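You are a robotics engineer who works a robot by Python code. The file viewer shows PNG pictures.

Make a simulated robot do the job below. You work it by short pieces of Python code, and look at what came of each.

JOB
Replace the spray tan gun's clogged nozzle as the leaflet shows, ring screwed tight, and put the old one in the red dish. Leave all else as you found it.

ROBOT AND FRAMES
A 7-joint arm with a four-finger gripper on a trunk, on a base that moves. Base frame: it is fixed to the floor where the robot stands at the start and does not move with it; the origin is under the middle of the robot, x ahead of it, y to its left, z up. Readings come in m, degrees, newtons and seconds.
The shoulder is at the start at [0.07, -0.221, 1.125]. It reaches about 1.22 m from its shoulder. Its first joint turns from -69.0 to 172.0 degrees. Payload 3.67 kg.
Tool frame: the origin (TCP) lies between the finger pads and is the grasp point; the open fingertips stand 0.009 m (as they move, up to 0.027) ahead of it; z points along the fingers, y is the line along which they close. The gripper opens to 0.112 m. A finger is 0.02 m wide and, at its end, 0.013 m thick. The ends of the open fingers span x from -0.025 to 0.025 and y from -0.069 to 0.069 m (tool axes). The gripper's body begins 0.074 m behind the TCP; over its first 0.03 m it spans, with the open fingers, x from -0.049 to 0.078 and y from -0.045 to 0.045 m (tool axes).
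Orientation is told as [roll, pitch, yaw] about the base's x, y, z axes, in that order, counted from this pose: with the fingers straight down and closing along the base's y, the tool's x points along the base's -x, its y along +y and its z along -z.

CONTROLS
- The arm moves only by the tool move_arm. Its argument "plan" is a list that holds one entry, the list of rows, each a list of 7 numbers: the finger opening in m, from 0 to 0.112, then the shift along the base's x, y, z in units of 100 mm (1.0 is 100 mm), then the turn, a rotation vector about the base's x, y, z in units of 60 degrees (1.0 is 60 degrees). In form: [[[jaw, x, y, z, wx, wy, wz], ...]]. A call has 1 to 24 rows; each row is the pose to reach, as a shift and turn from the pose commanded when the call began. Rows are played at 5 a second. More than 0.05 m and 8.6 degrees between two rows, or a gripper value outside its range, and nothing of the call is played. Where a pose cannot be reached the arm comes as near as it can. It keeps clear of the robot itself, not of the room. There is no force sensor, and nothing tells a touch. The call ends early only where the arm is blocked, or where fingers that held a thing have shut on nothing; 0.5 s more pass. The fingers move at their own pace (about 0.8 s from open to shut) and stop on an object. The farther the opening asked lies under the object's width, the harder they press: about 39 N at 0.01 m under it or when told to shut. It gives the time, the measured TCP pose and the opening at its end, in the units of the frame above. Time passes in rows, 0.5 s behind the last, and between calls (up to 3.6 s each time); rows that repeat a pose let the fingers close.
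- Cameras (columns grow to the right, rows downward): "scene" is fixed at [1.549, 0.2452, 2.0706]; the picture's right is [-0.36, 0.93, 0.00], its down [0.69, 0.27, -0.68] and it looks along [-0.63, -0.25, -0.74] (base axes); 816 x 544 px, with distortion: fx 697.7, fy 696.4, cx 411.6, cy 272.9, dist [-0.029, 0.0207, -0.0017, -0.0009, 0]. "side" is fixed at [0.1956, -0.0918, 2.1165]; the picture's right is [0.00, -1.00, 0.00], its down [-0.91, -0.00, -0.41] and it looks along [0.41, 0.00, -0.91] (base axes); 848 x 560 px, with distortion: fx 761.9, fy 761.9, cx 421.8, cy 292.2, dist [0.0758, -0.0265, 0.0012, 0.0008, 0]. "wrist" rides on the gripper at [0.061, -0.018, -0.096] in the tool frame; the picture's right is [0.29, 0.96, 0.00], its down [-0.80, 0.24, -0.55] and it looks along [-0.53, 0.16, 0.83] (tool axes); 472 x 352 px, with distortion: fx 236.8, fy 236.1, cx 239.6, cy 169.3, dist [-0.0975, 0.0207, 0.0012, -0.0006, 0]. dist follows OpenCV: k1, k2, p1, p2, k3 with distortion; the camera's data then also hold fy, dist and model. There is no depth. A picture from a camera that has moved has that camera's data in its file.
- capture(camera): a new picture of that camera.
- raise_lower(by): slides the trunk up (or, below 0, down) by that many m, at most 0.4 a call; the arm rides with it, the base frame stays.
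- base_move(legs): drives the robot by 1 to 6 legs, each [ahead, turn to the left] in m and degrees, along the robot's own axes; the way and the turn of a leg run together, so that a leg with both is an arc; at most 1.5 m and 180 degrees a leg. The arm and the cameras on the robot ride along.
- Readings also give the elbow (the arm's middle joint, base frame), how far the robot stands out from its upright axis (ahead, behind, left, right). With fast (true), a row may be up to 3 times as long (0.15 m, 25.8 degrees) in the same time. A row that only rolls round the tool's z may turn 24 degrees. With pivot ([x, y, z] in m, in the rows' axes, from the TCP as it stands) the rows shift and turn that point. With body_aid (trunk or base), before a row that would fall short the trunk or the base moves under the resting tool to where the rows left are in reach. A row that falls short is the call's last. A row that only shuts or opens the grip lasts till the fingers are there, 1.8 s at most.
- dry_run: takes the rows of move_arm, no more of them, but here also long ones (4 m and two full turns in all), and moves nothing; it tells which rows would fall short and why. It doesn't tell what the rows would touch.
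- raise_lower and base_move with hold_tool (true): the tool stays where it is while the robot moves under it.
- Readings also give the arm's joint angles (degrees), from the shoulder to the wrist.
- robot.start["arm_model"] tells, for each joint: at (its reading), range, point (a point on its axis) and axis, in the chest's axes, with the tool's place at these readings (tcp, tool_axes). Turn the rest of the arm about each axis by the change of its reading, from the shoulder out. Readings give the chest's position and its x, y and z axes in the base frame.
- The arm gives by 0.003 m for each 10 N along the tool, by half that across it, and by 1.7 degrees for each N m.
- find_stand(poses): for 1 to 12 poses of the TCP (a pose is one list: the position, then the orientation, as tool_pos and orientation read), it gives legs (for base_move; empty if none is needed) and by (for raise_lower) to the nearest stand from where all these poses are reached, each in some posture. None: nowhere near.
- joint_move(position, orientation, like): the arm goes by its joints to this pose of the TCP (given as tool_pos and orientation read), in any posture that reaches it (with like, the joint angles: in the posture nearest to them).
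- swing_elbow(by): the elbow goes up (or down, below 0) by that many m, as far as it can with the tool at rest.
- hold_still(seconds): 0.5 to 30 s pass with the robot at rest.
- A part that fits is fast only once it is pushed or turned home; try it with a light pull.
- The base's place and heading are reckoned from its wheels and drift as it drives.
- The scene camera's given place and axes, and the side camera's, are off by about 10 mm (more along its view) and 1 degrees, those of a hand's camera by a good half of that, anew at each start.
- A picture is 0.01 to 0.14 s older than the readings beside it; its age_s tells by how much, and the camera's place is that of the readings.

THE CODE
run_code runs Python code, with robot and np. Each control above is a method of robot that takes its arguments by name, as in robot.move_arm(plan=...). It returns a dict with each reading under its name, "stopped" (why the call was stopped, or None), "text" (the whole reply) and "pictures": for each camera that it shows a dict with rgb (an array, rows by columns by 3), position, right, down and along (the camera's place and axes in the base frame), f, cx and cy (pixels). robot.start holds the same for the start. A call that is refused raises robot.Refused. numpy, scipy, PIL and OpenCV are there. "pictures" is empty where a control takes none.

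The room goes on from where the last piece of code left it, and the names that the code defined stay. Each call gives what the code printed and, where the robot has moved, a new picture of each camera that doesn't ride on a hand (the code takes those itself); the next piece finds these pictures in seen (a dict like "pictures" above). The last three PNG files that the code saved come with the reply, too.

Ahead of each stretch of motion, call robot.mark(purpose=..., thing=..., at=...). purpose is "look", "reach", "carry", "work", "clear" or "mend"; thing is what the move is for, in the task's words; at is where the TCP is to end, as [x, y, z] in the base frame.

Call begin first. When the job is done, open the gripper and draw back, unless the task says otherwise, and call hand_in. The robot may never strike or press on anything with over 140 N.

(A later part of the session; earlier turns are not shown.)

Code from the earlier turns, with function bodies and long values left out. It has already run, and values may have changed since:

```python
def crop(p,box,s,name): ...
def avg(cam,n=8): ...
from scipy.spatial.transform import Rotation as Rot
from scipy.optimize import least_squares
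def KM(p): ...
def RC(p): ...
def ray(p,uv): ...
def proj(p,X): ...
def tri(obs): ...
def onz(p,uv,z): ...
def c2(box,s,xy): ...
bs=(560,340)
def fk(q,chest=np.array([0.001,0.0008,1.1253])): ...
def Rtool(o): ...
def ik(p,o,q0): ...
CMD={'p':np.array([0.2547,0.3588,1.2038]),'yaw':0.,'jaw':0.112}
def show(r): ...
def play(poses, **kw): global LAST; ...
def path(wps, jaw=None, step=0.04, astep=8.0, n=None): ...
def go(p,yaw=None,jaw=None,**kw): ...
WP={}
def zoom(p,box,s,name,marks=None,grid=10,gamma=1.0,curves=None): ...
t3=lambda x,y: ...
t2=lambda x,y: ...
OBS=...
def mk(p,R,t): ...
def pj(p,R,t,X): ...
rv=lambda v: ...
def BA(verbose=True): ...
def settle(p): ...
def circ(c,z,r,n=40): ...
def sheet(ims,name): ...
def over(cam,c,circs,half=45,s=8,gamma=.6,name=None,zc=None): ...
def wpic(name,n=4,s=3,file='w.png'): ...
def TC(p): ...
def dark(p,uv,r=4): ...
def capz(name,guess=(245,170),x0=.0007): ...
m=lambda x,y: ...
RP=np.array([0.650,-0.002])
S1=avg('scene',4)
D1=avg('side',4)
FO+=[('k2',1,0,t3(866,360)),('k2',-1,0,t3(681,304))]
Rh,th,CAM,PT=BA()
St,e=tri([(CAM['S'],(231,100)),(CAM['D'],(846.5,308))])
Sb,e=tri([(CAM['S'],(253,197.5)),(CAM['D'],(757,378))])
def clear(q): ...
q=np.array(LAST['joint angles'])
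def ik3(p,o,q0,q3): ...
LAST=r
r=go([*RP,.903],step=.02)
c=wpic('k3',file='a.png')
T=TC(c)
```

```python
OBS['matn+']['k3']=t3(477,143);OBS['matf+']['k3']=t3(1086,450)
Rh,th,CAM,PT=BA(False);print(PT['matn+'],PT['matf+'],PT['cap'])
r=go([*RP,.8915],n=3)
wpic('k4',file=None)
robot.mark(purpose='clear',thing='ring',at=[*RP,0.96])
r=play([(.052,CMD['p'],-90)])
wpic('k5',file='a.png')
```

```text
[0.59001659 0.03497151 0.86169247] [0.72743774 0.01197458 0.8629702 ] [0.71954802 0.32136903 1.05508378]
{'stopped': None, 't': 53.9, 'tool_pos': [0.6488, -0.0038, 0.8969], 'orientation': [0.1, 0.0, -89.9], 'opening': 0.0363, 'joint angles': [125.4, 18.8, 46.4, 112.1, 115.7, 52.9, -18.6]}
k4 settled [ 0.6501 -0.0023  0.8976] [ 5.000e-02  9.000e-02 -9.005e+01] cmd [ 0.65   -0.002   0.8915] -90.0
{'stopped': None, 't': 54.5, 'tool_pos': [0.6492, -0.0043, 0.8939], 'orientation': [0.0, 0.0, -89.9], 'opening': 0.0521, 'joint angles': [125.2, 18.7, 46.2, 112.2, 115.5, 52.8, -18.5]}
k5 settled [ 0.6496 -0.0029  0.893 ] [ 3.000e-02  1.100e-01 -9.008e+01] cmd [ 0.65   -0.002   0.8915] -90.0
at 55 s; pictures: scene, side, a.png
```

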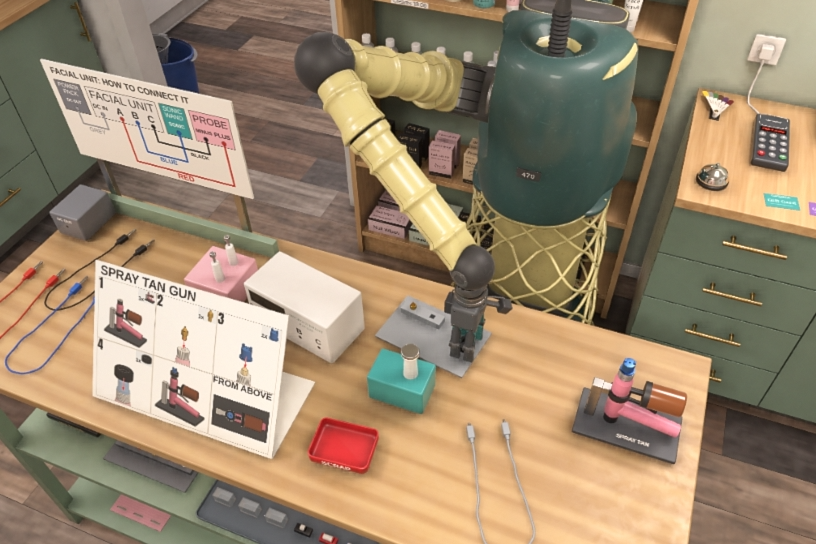

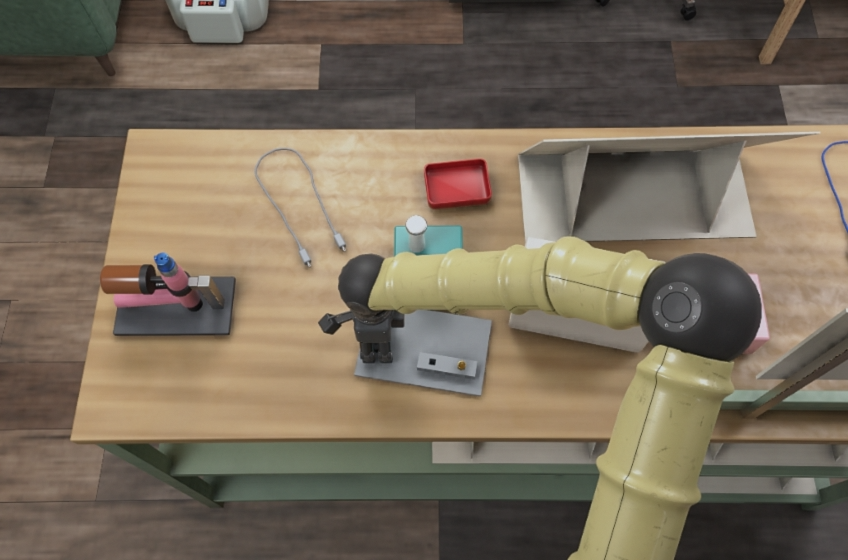

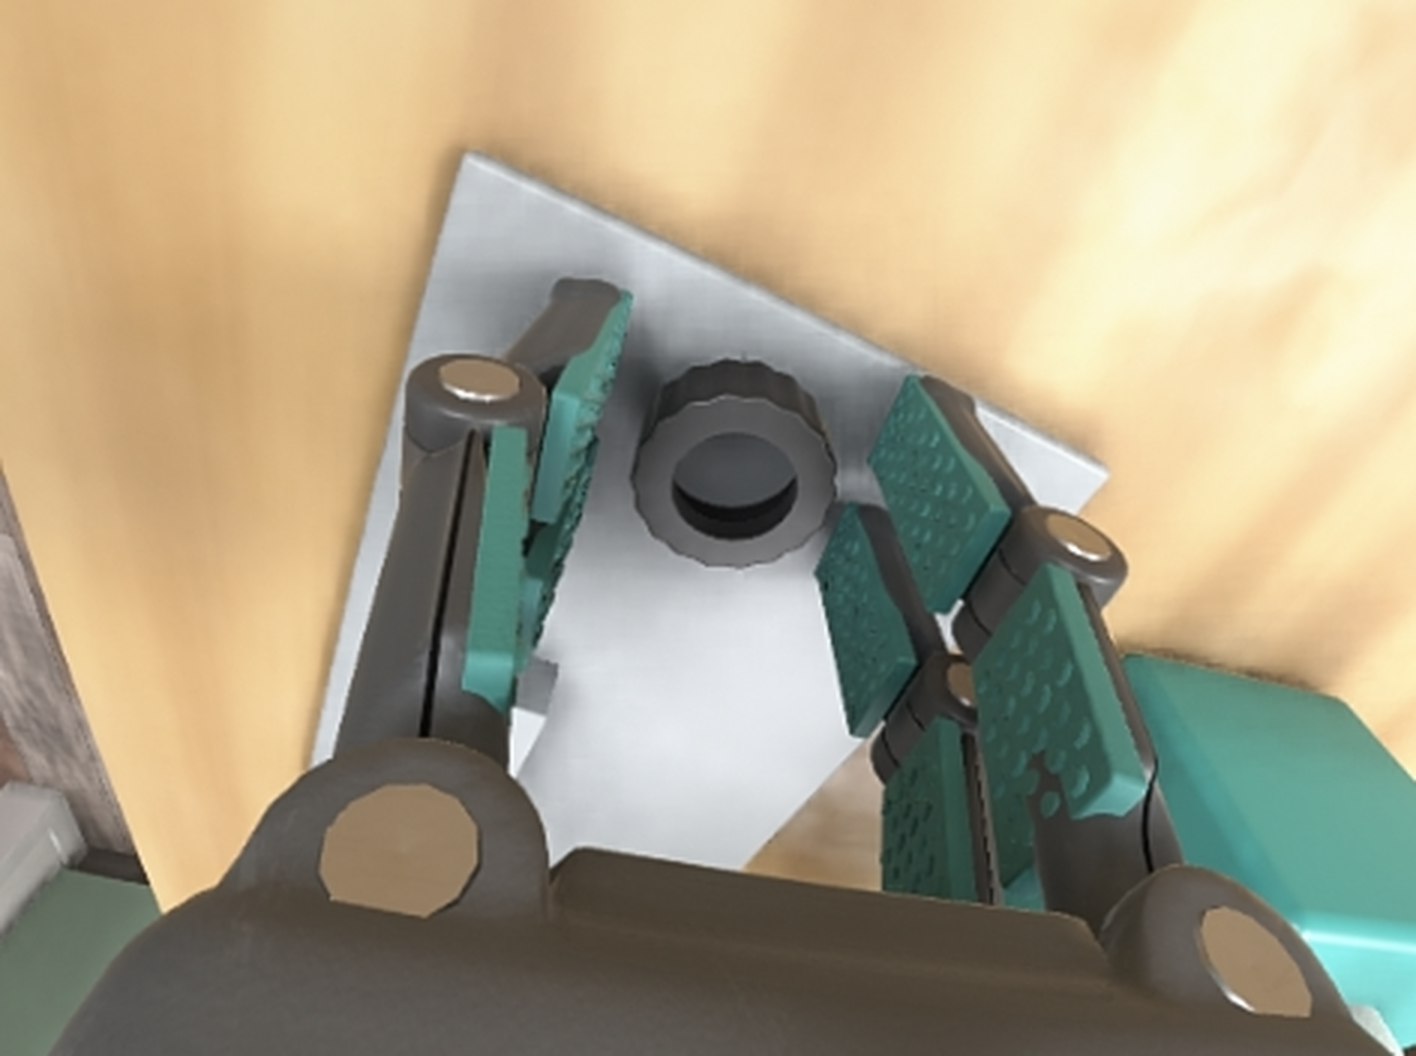

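```python
def smooth(wps,jaw=None,step=.04,astep=8.,rad=.04,ease=True):
    # polyline with rounded corners and a gentle start and end
    W=np.array([np.r_[CMD['p'],CMD['yaw']]]+[np.r_[p,y] for p,y in wps]);Q=[W[0]]
    for i in range(1,len(W)-1):
        la=np.linalg.norm((W[i]-W[i-1])[:3]);lb=np.linalg.norm((W[i+1]-W[i])[:3])
        a=W[i]+(W[i-1]-W[i])*min(.45,rad/la);b=W[i]+(W[i+1]-W[i])*min(.45,rad/lb)
        Q+=[(1-t)**2*a+2*t*(1-t)*W[i]+t*t*b for t in np.linspace(0,1,8)]
    Q=np.array(Q+[W[-1]]);d=np.diff(Q,axis=0);s=np.r_[0,np.cumsum(np.maximum(np.linalg.norm(d[:,:3],axis=1)/step,abs(d[:,3])/astep))]
    for n in range(2,40):
        w=np.minimum(1,np.minimum(np.arange(n)+1,n-np.arange(n))/3.) if ease else np.ones(n)
        if w.sum()>=s[-1]:break
    u=np.cumsum(w)/w.sum()*s[-1];j0=CMD['jaw'];j1=j0 if jaw is None else jaw
    return [(j0 if i<n*.4 else j1,np.array([np.interp(t,s,Q[:,k]) for k in range(3)]),np.interp(t,s,Q[:,3])) for i,t in enumerate(u)]
GX=np.array([.7198,.3218])
robot.mark(purpose='reach',thing='blue air cap on the gun',at=[*GX,1.070])
r=play(smooth([([*RP,.97],-90),([.70,.22,1.125],-90),([*GX,1.11],-90)],jaw=.045));print(r['elbow'])
c=wpic('l1',file='a.png')
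G=PT['cap'];cs=[(1.055,.011),(1.037,.011),(1.037,.013),(1.034,.013),(1.015,.013)]
S1=avg('scene',4);D1=avg('side',4)
def fx(p,k): q=dict(CAM[k]);q['rgb']=p['rgb'];return q
over(c,G,cs,40,12,name='b.png',zc=1.04)
```

```text
{'stopped': None, 't': 57.8, 'tool_pos': [0.7197, 0.3206, 1.1088], 'orientation': [-0.1, -0.2, -90.0], 'opening': 0.0448, 'joint angles': [125.1, -10.1, 63.9, 67.8, 135.1, 78.4, -25.3]}
[0.4962, -0.0983, 1.4044]
l1 settled [0.7207 0.3206 1.108 ] [ -0.    -0.13 -90.01] cmd [0.7198 0.3218 1.11  ] -90.0
at 58 s; pictures: scene, side, a.png, b.png
```

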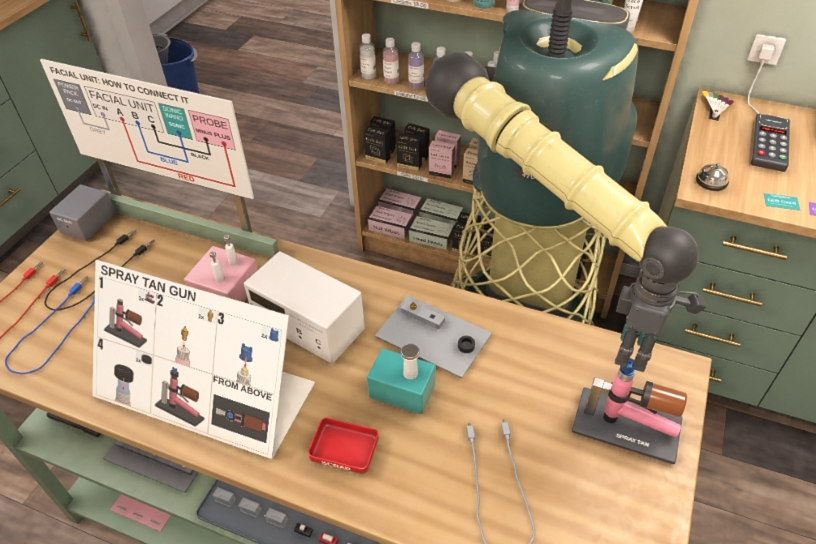

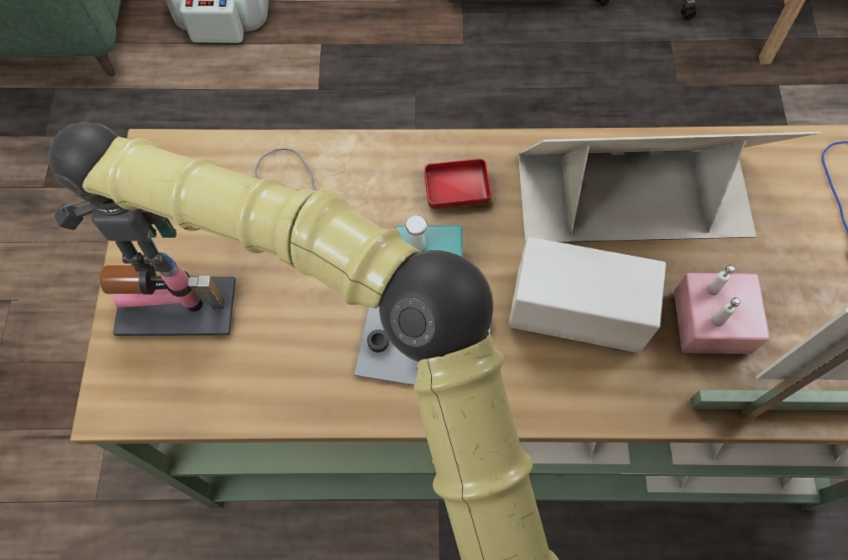

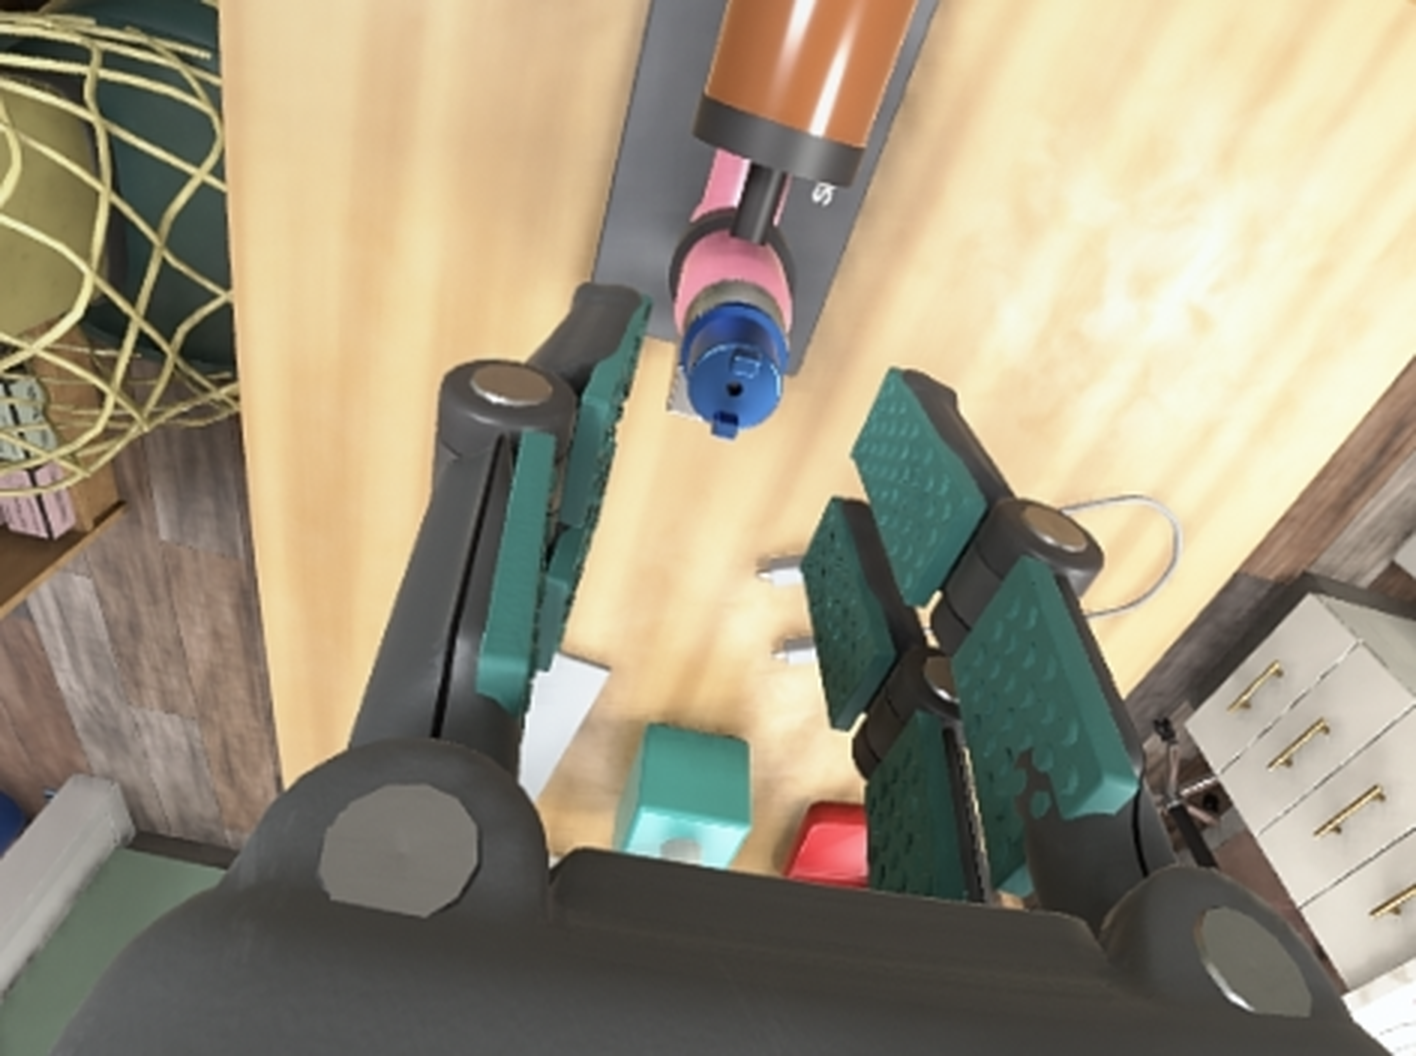

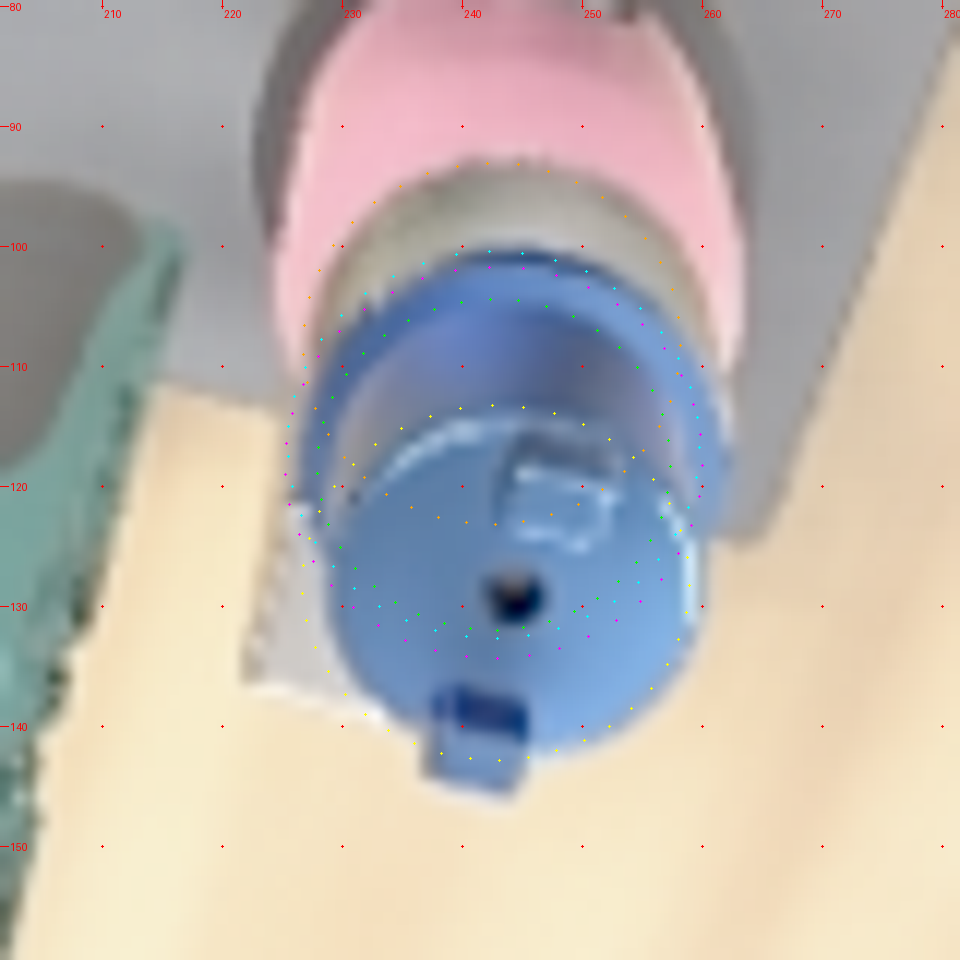

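```python
uv=dark(WP['l1'],(244.4,129.3));print(uv,onz(TC(WP['l1']),uv,1.109-1.055))
ps=path([([*GX,1.0695],-90)],.036,step=.012);r=play(ps)
c=wpic('l2',file=None);uv=dark(WP['l2'],(245,159));uv=dark(WP['l2'],uv);print(uv,onz(TC(WP['l2']),uv,1.0695-1.055))
r=play([(.012,CMD['p'],-90)])
c=wpic('l3',file='a.png');uv=dark(WP['l3'],uv);print(uv,onz(TC(WP['l3']),uv,1.0695-1.055))
```

```text
(np.float64(244.2661002548853), np.float64(129.52999150382328)) [0.00011484 0.00015725 0.054     ]
{'stopped': None, 't': 59.1, 'tool_pos': [0.7202, 0.3235, 1.0692], 'orientation': [-0.1, -0.1, -90.0], 'opening': 0.0356, 'joint angles': [123.6, -10.6, 62.2, 69.5, 134.5, 75.2, -24.5]}
l2 settled [0.7194 0.3225 1.0693] [-8.000e-02 -1.600e-01 -9.001e+01] cmd [0.7198 0.3218 1.0695] -90.0
(np.float64(244.84648018983245), np.float64(163.17293449342057)) [-0.00225753  0.00069752  0.0145    ]
{'stopped': None, 't': 59.6, 'tool_pos': [0.7204, 0.3236, 1.0696], 'orientation': [-0.1, -0.1, -90.0], 'opening': 0.0198, 'joint angles': [123.6, -10.6, 62.2, 69.4, 134.5, 75.3, -24.6]}
l3 settled [0.7201 0.323  1.0704] [-6.000e-02 -2.200e-01 -8.999e+01] cmd [0.7198 0.3218 1.0695] -90.0
(np.float64(243.5890442890443), np.float64(161.93069153069152)) [-0.0016778 -0.0002094  0.0145   ]
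at 60 s; pictures: scene, side, a.png
```

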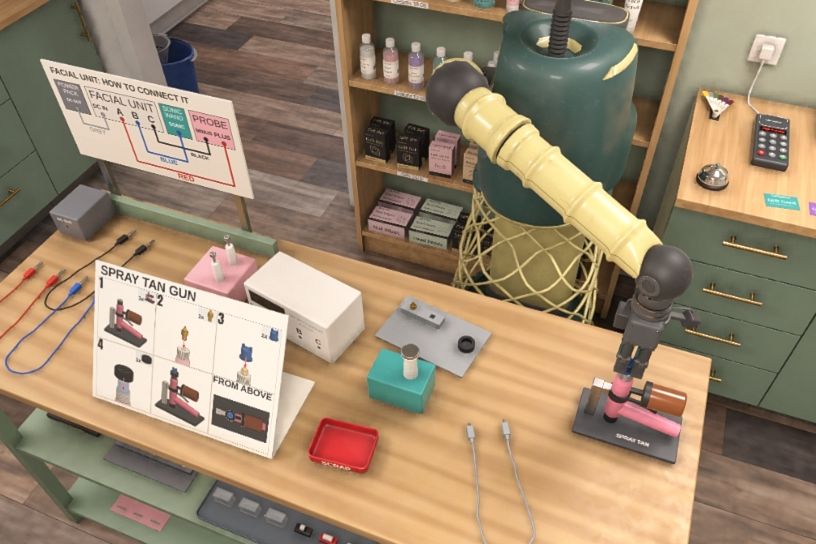

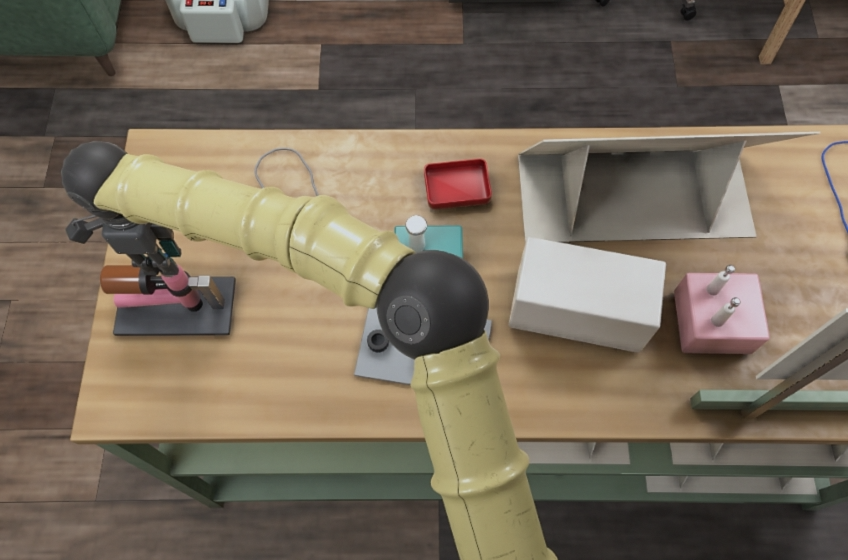

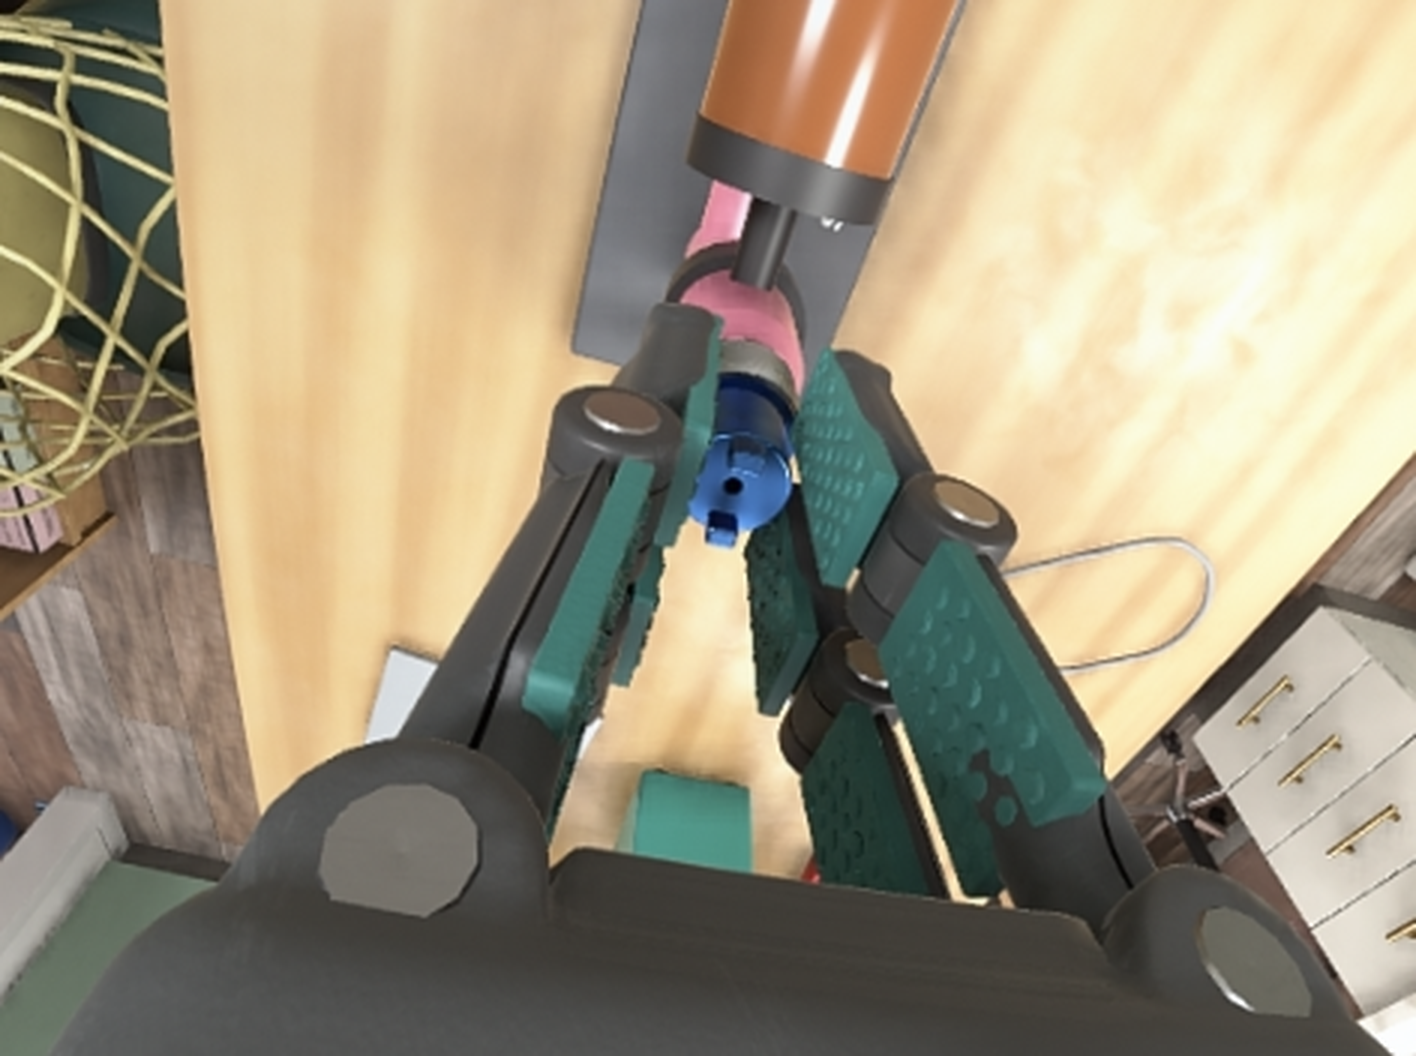

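```python
CP=np.array([0.672,-0.062])
robot.mark(purpose='carry',thing='blue air cap (lift off, then to the mat)',at=[*CP,0.901])
r=play(smooth([([*GX,1.12],-90)],step=.012))
c=wpic('l4',file='a.png');uv=dark(WP['l4'],(243.6,161));print(uv,onz(TC(WP['l4']),uv,.0145))
S1=avg('scene',4);zoom(S1,(590,320,670,400),10,'b.png',grid=0)
```

```text
{'stopped': None, 't': 61.4, 'tool_pos': [0.7201, 0.322, 1.121], 'orientation': [-0.1, -0.1, -90.0], 'opening': 0.0198, 'joint angles': [125.4, -10.4, 64.4, 66.5, 135.5, 79.7, -25.7]}
l4 settled [0.7207 0.3221 1.121 ] [ -0.18  -0.12 -90.06] cmd [0.7198 0.3218 1.12  ] -90.0
(np.float64(243.55447970135324), np.float64(161.892323845077)) [-0.00165928 -0.00023505  0.0145    ]
at 61 s; pictures: scene, side, a.png, b.png
```

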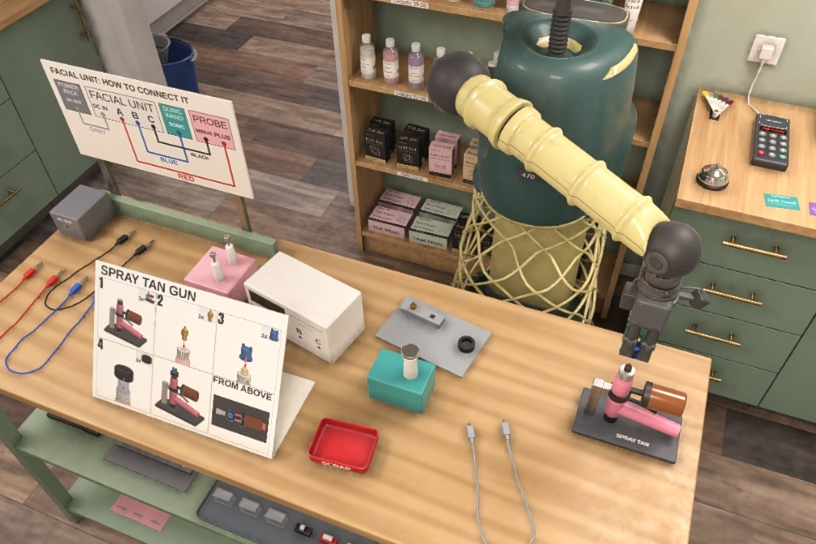

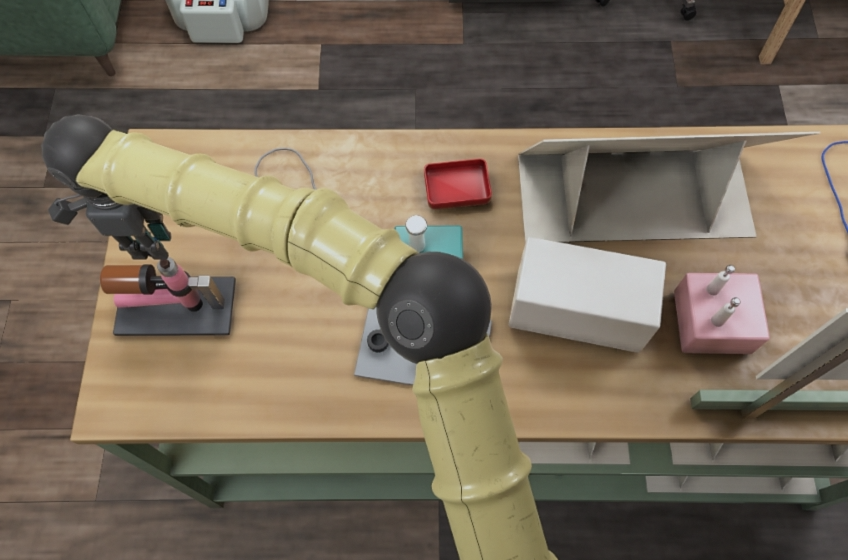

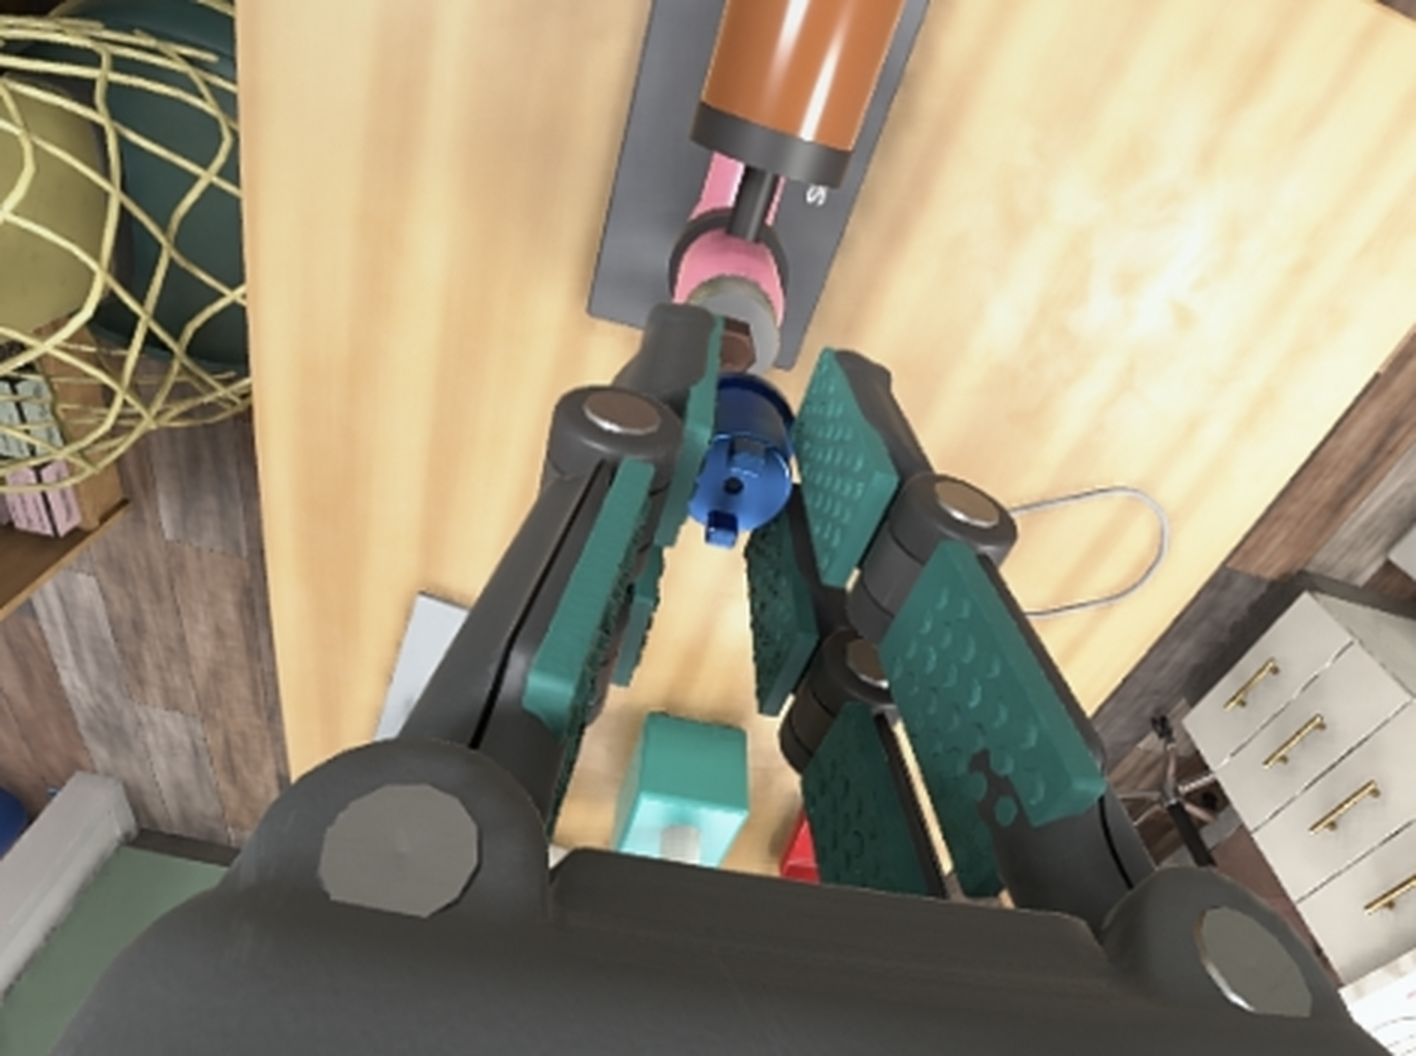

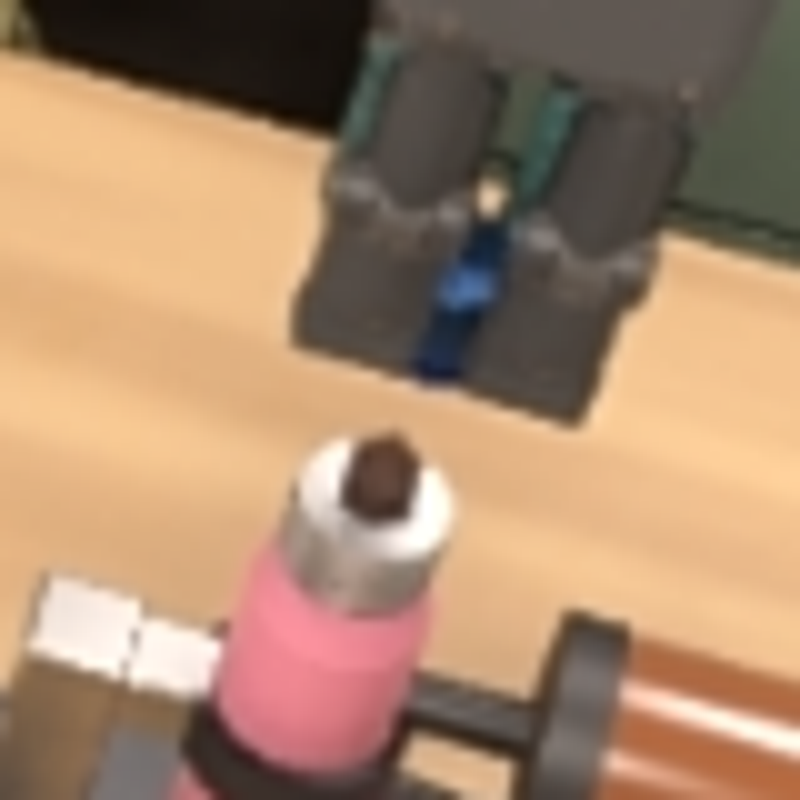

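```python
r=play(smooth([([.71,.22,1.12],-90),([*CP,.99],-90),([*CP,.906],-90)]));print(r['elbow'],clear(np.array(r['joint angles'])))
c=wpic('m1',file='a.png')
```

```text
{'stopped': None, 't': 64.7, 'tool_pos': [0.6723, -0.0602, 0.9069], 'orientation': [-0.1, -0.1, -90.0], 'opening': 0.0198, 'joint angles': [125.6, 25.0, 45.5, 111.6, 114.7, 56.1, -24.0]}
[0.4771, -0.4196, 1.3849] 0.18292428125222193
m1 settled [ 0.672  -0.0609  0.907 ] [-1.000e-01 -1.000e-02 -9.001e+01] cmd [ 0.672 -0.062  0.906] -90.0
at 65 s; pictures: scene, side, a.png
```

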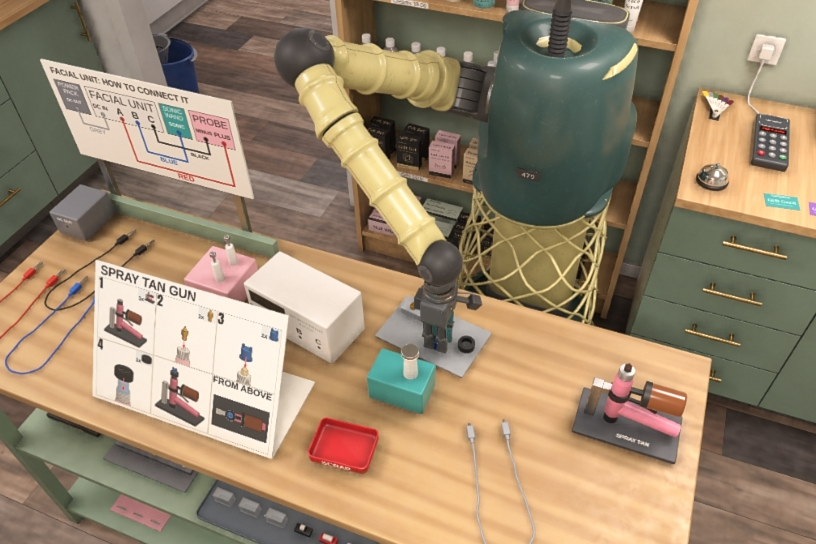

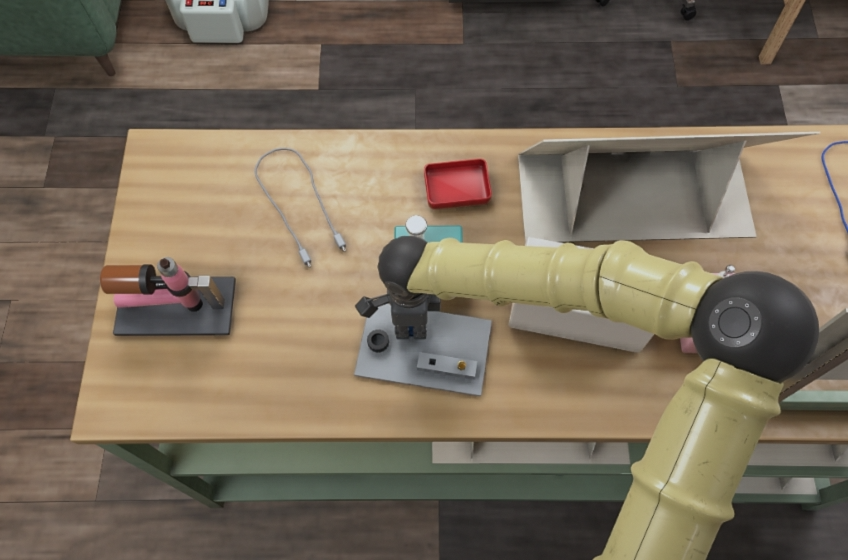

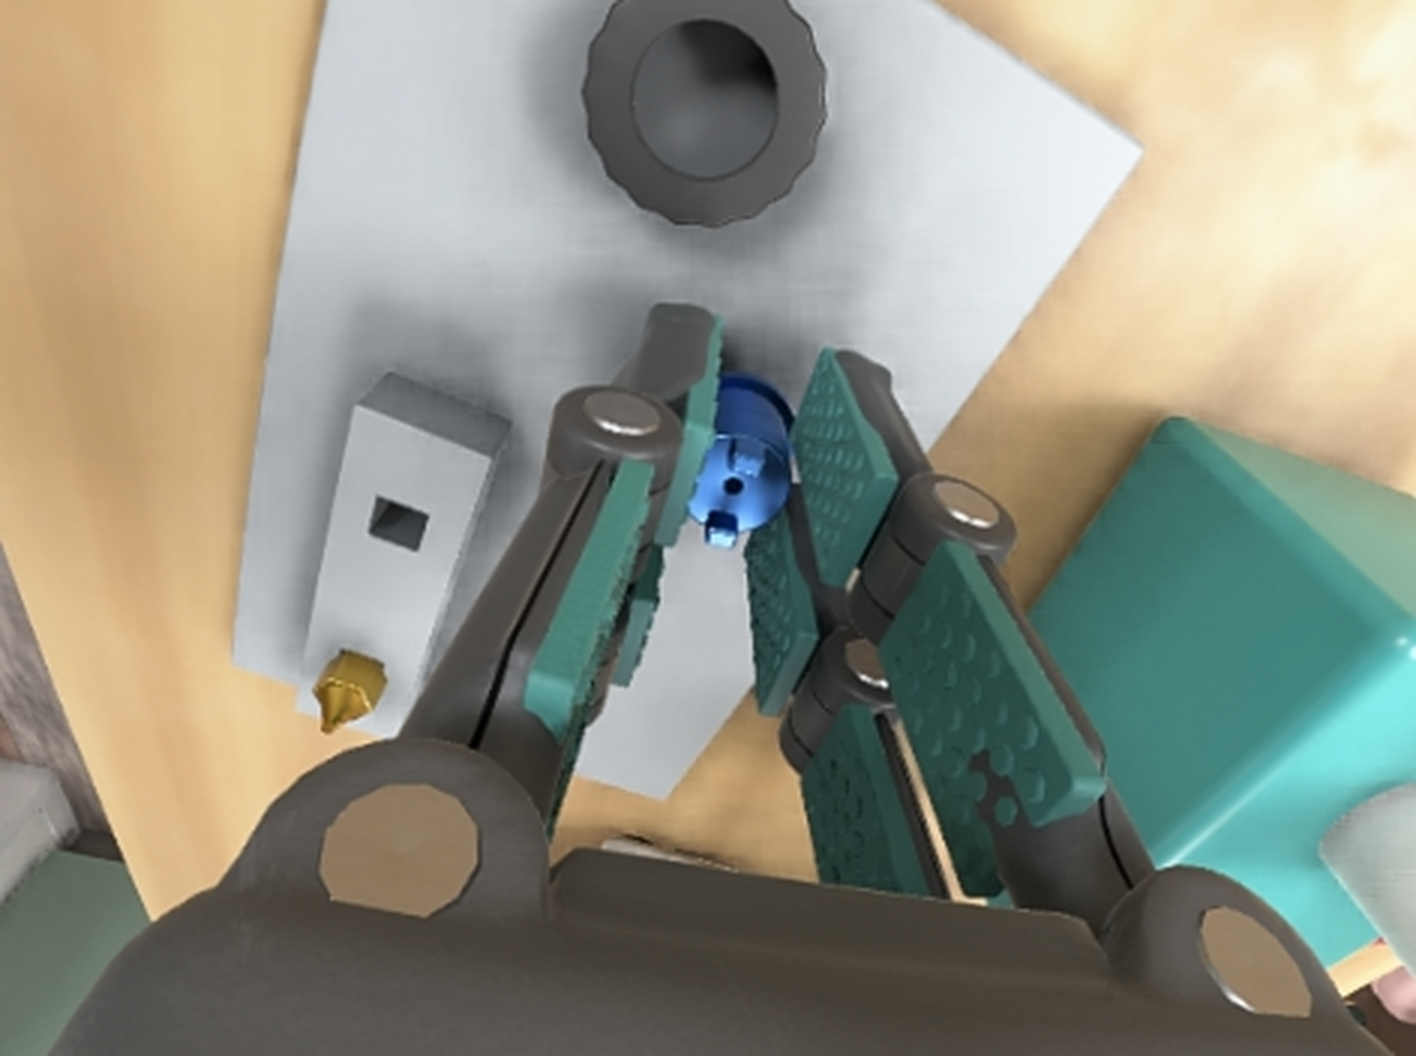

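```python
OBS['matf+']['m1']=t3(1143,150);OBS['matf-']['m1']=t3(667,799);OBS['matn-']['m1']=t3(233,662)
OBS['hole']={'m1':t3(399,523),'S':m(540,250),'D':(432,361.5)}
OBS['cap']['l1']=(244.27,129.53);OBS['cap']['l2']=(244.85,163.17)
Rh,th,CAM,PT=BA()
r=go([*CP,.8995],n=3)
c=wpic('m2',file='a.png');print(dark(WP['m2'],(243.6,161.9)))
zoom(WP['m1'],(90,200,150,260),14,'b.png')
```

```text
matf+ D [ 1.  -1.1]
matf+ j2 [-0.5  1. ]
matn- D [-0.9  2.2]
he [ 4.2 -3.5  0.6] [ 0.13 -0.36  0.2 ] sd [0.5 0.3 3.7] [0.09 0.11 0.09]
fing [0.0248 0.0052 0.0001 0.015  0.0198 0.0237 0.0272 0.0094] ['a1', 'a2', 'a3', 'k2', 'w0'] cost 34.968321811921115
a1 [-0.6 -0.2 -0.1] [ 0.03  0.07 -0.04]
a2 [ 0.5 -0.6  0.1] [-0.05 -0.05  0.05]
a3 [-0.1 -0.9 -0.1] [-0.06  0.01 -0.02]
g1 [0.3 1.1 0.4] [ 0.   -0.   -0.01]
g2 [-0.5  0.2  0.2] [ 0.01  0.   -0.  ]
g3 [ 0.8 -0.3 -0.1] [-0.   -0.02 -0.  ]
h2 [ 0.1 -0.3  0.2] [ 0.02  0.   -0.  ]
j2 [ 0.3  0.4 -0.1] [-0.06  0.01 -0.02]
k1 [ 0.2 -0.1  0.1] [-0.03 -0.03  0.04]
k2 [-0.4  0.1  0.1] [0.01 0.03 0.04]
k3 [ 0.5  0.4 -0.3] [ 0.   -0.01  0.01]
l1 [-0.8  0.1 -0.1] [0.   0.02 0.  ]
l2 [-0.1  0.5 -0.3] [ 0.  0. -0.]
m1 [-0.4 -0.3 -0.1] [-0.02  0.02  0.02]
w0 [ 0.2 -0.   0.2] [ 0.01 -0.08 -0.02]
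cap [0.7197 0.3213 1.0555] [0.2 0.3 3.7]
bn+ [0.666  0.4547 0.8698] [0.8 0.9 4.4]
bn- [0.6658 0.2575 0.8692] [0.6 0.6 4.2]
bf- [0.7737 0.2577 0.8706] [0.6 0.6 4.3]
post [0.7197 0.2796 0.972 ] [0.6 0.6 4. ]
postf- [0.7284 0.2702 0.9726] [0.6 0.6 4.2]
postn- [0.7109 0.2708 0.9737] [0.6 0.6 4.2]
matf+ [0.7275 0.0124 0.8639] [0.7 0.6 4. ]
matf- [ 0.6916 -0.2023  0.8651] [0.9 1.9 4.2]
plug1 [0.7962 0.1256 0.8673] [1.  1.1 4.3]
plug2 [0.8288 0.0631 0.8671] [1.1 1.3 4.3]
tn+ [0.4861 0.496  0.8602] [1.2 1.2 4.3]
tf+ [1.1041 0.5    0.8566] [5.1 2.5 5.9]
wand [ 0.8018 -0.071   1.0095] [1.5 1.5 4.4]
matn+ [0.5904 0.0353 0.8626] [0.8 0.7 4.7]
matn- [ 0.5545 -0.18    0.8644] [1.3 2.3 4.4]
bf+ [0.7738 0.4542 0.872 ] [1.2 1.6 5. ]
hole [ 0.6083 -0.0972  0.8831] [0.9 1.5 4.3]
{'stopped': None, 't': 65.6, 'tool_pos': [0.6724, -0.0612, 0.9038], 'orientation': [-0.1, -0.1, -90.0], 'opening': 0.0197, 'joint angles': [125.3, 24.9, 45.3, 111.5, 114.3, 55.7, -23.9]}
m2 settled [ 0.6722 -0.0618  0.9019] [-1.000e-01 -6.000e-02 -9.002e+01] cmd [ 0.672  -0.062   0.8995] -90.0
(np.float64(243.95479452054795), np.float64(161.7722602739726))
at 66 s; pictures: scene, side, a.png, b.png
```

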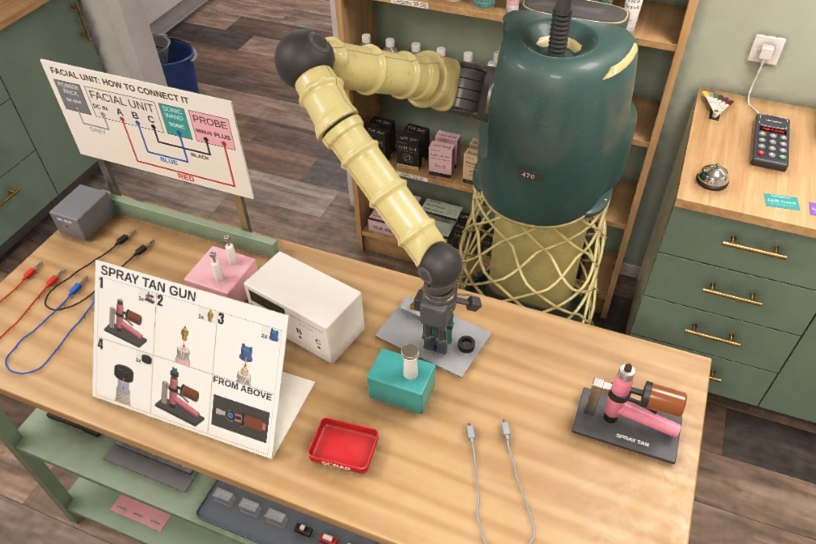

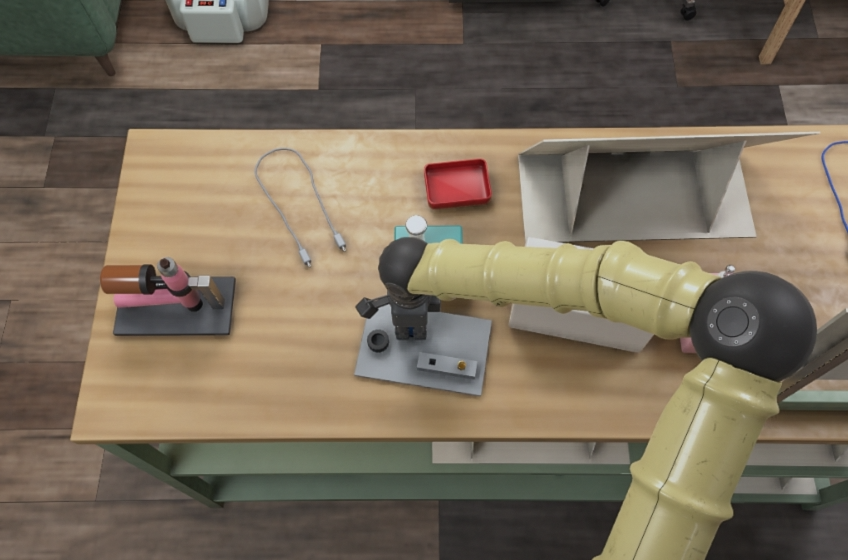

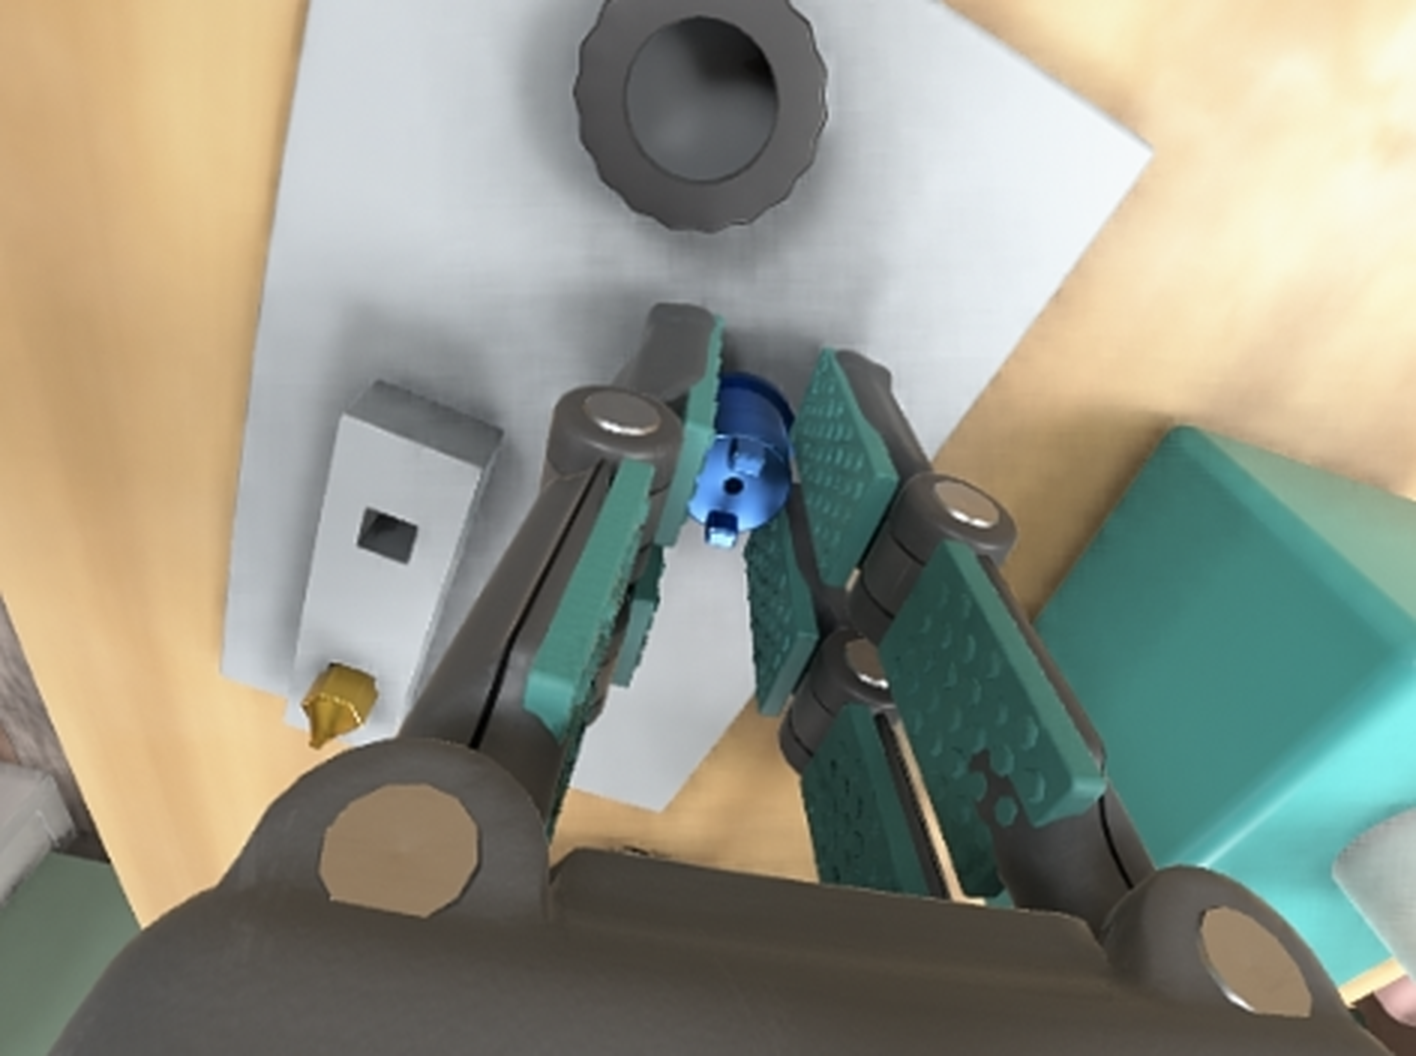

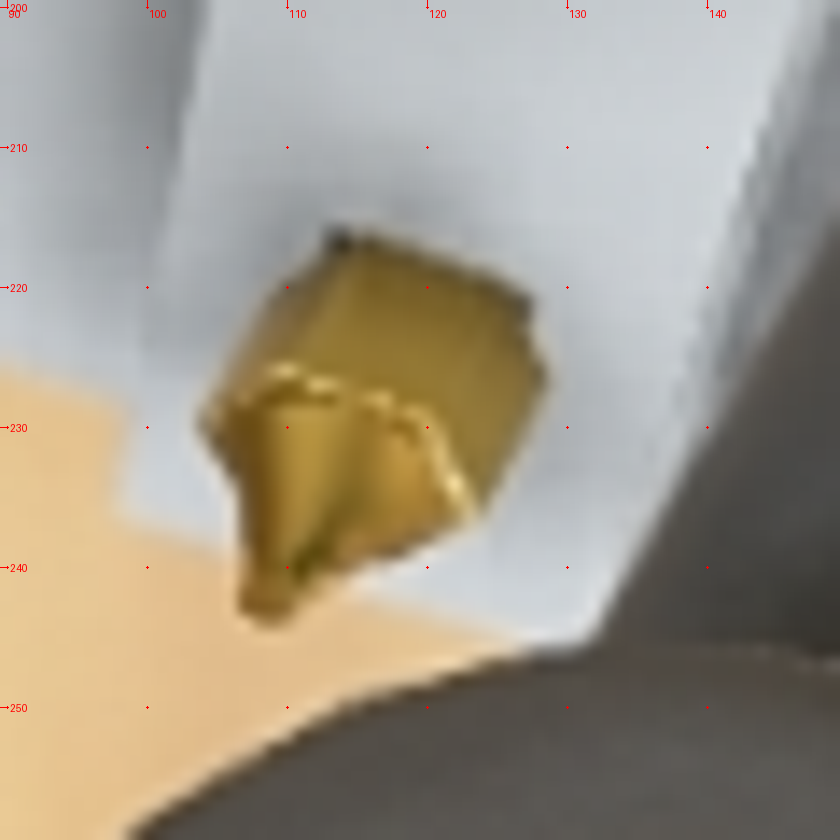

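```python
robot.mark(purpose='clear',thing='blue air cap',at=[*CP,0.97])
r=play([(.036,CMD['p'],-90)]);wpic('m3',file='b.png')
robot.mark(purpose='reach',thing='clogged nozzle',at=[*GX,1.065])
r=play(smooth([([*CP,.98],-90),([.70,.22,1.115],-90),([*GX,1.10],-90)],jaw=.032));print(r['elbow'])
c=wpic('n1',file='a.png')
zoom(c,(205,80,285,160),12,'c.png',gamma=.6)
```

```text
{'stopped': None, 't': 66.3, 'tool_pos': [0.6725, -0.062, 0.9016], 'orientation': [-0.2, -0.1, -90.0], 'opening': 0.0358, 'joint angles': [125.1, 24.9, 45.2, 111.6, 114.2, 55.5, -23.8]}
m3 settled [ 0.6715 -0.062   0.9004] [ 0.000e+00  2.000e-02 -8.997e+01] cmd [ 0.672  -0.062   0.8995] -90.0
{'stopped': None, 't': 69.8, 'tool_pos': [0.7209, 0.3213, 1.1008], 'orientation': [-0.2, -0.1, -90.0], 'opening': 0.0313, 'joint angles': [124.8, -10.4, 63.5, 67.8, 135.2, 77.9, -25.4]}
[0.4912, -0.0966, 1.4002]
n1 settled [0.7192 0.3218 1.1011] [ -0.26  -0.24 -89.93] cmd [0.7198 0.3218 1.1   ] -90.0
at 70 s; pictures: scene, side, b.png, a.png, c.png
```

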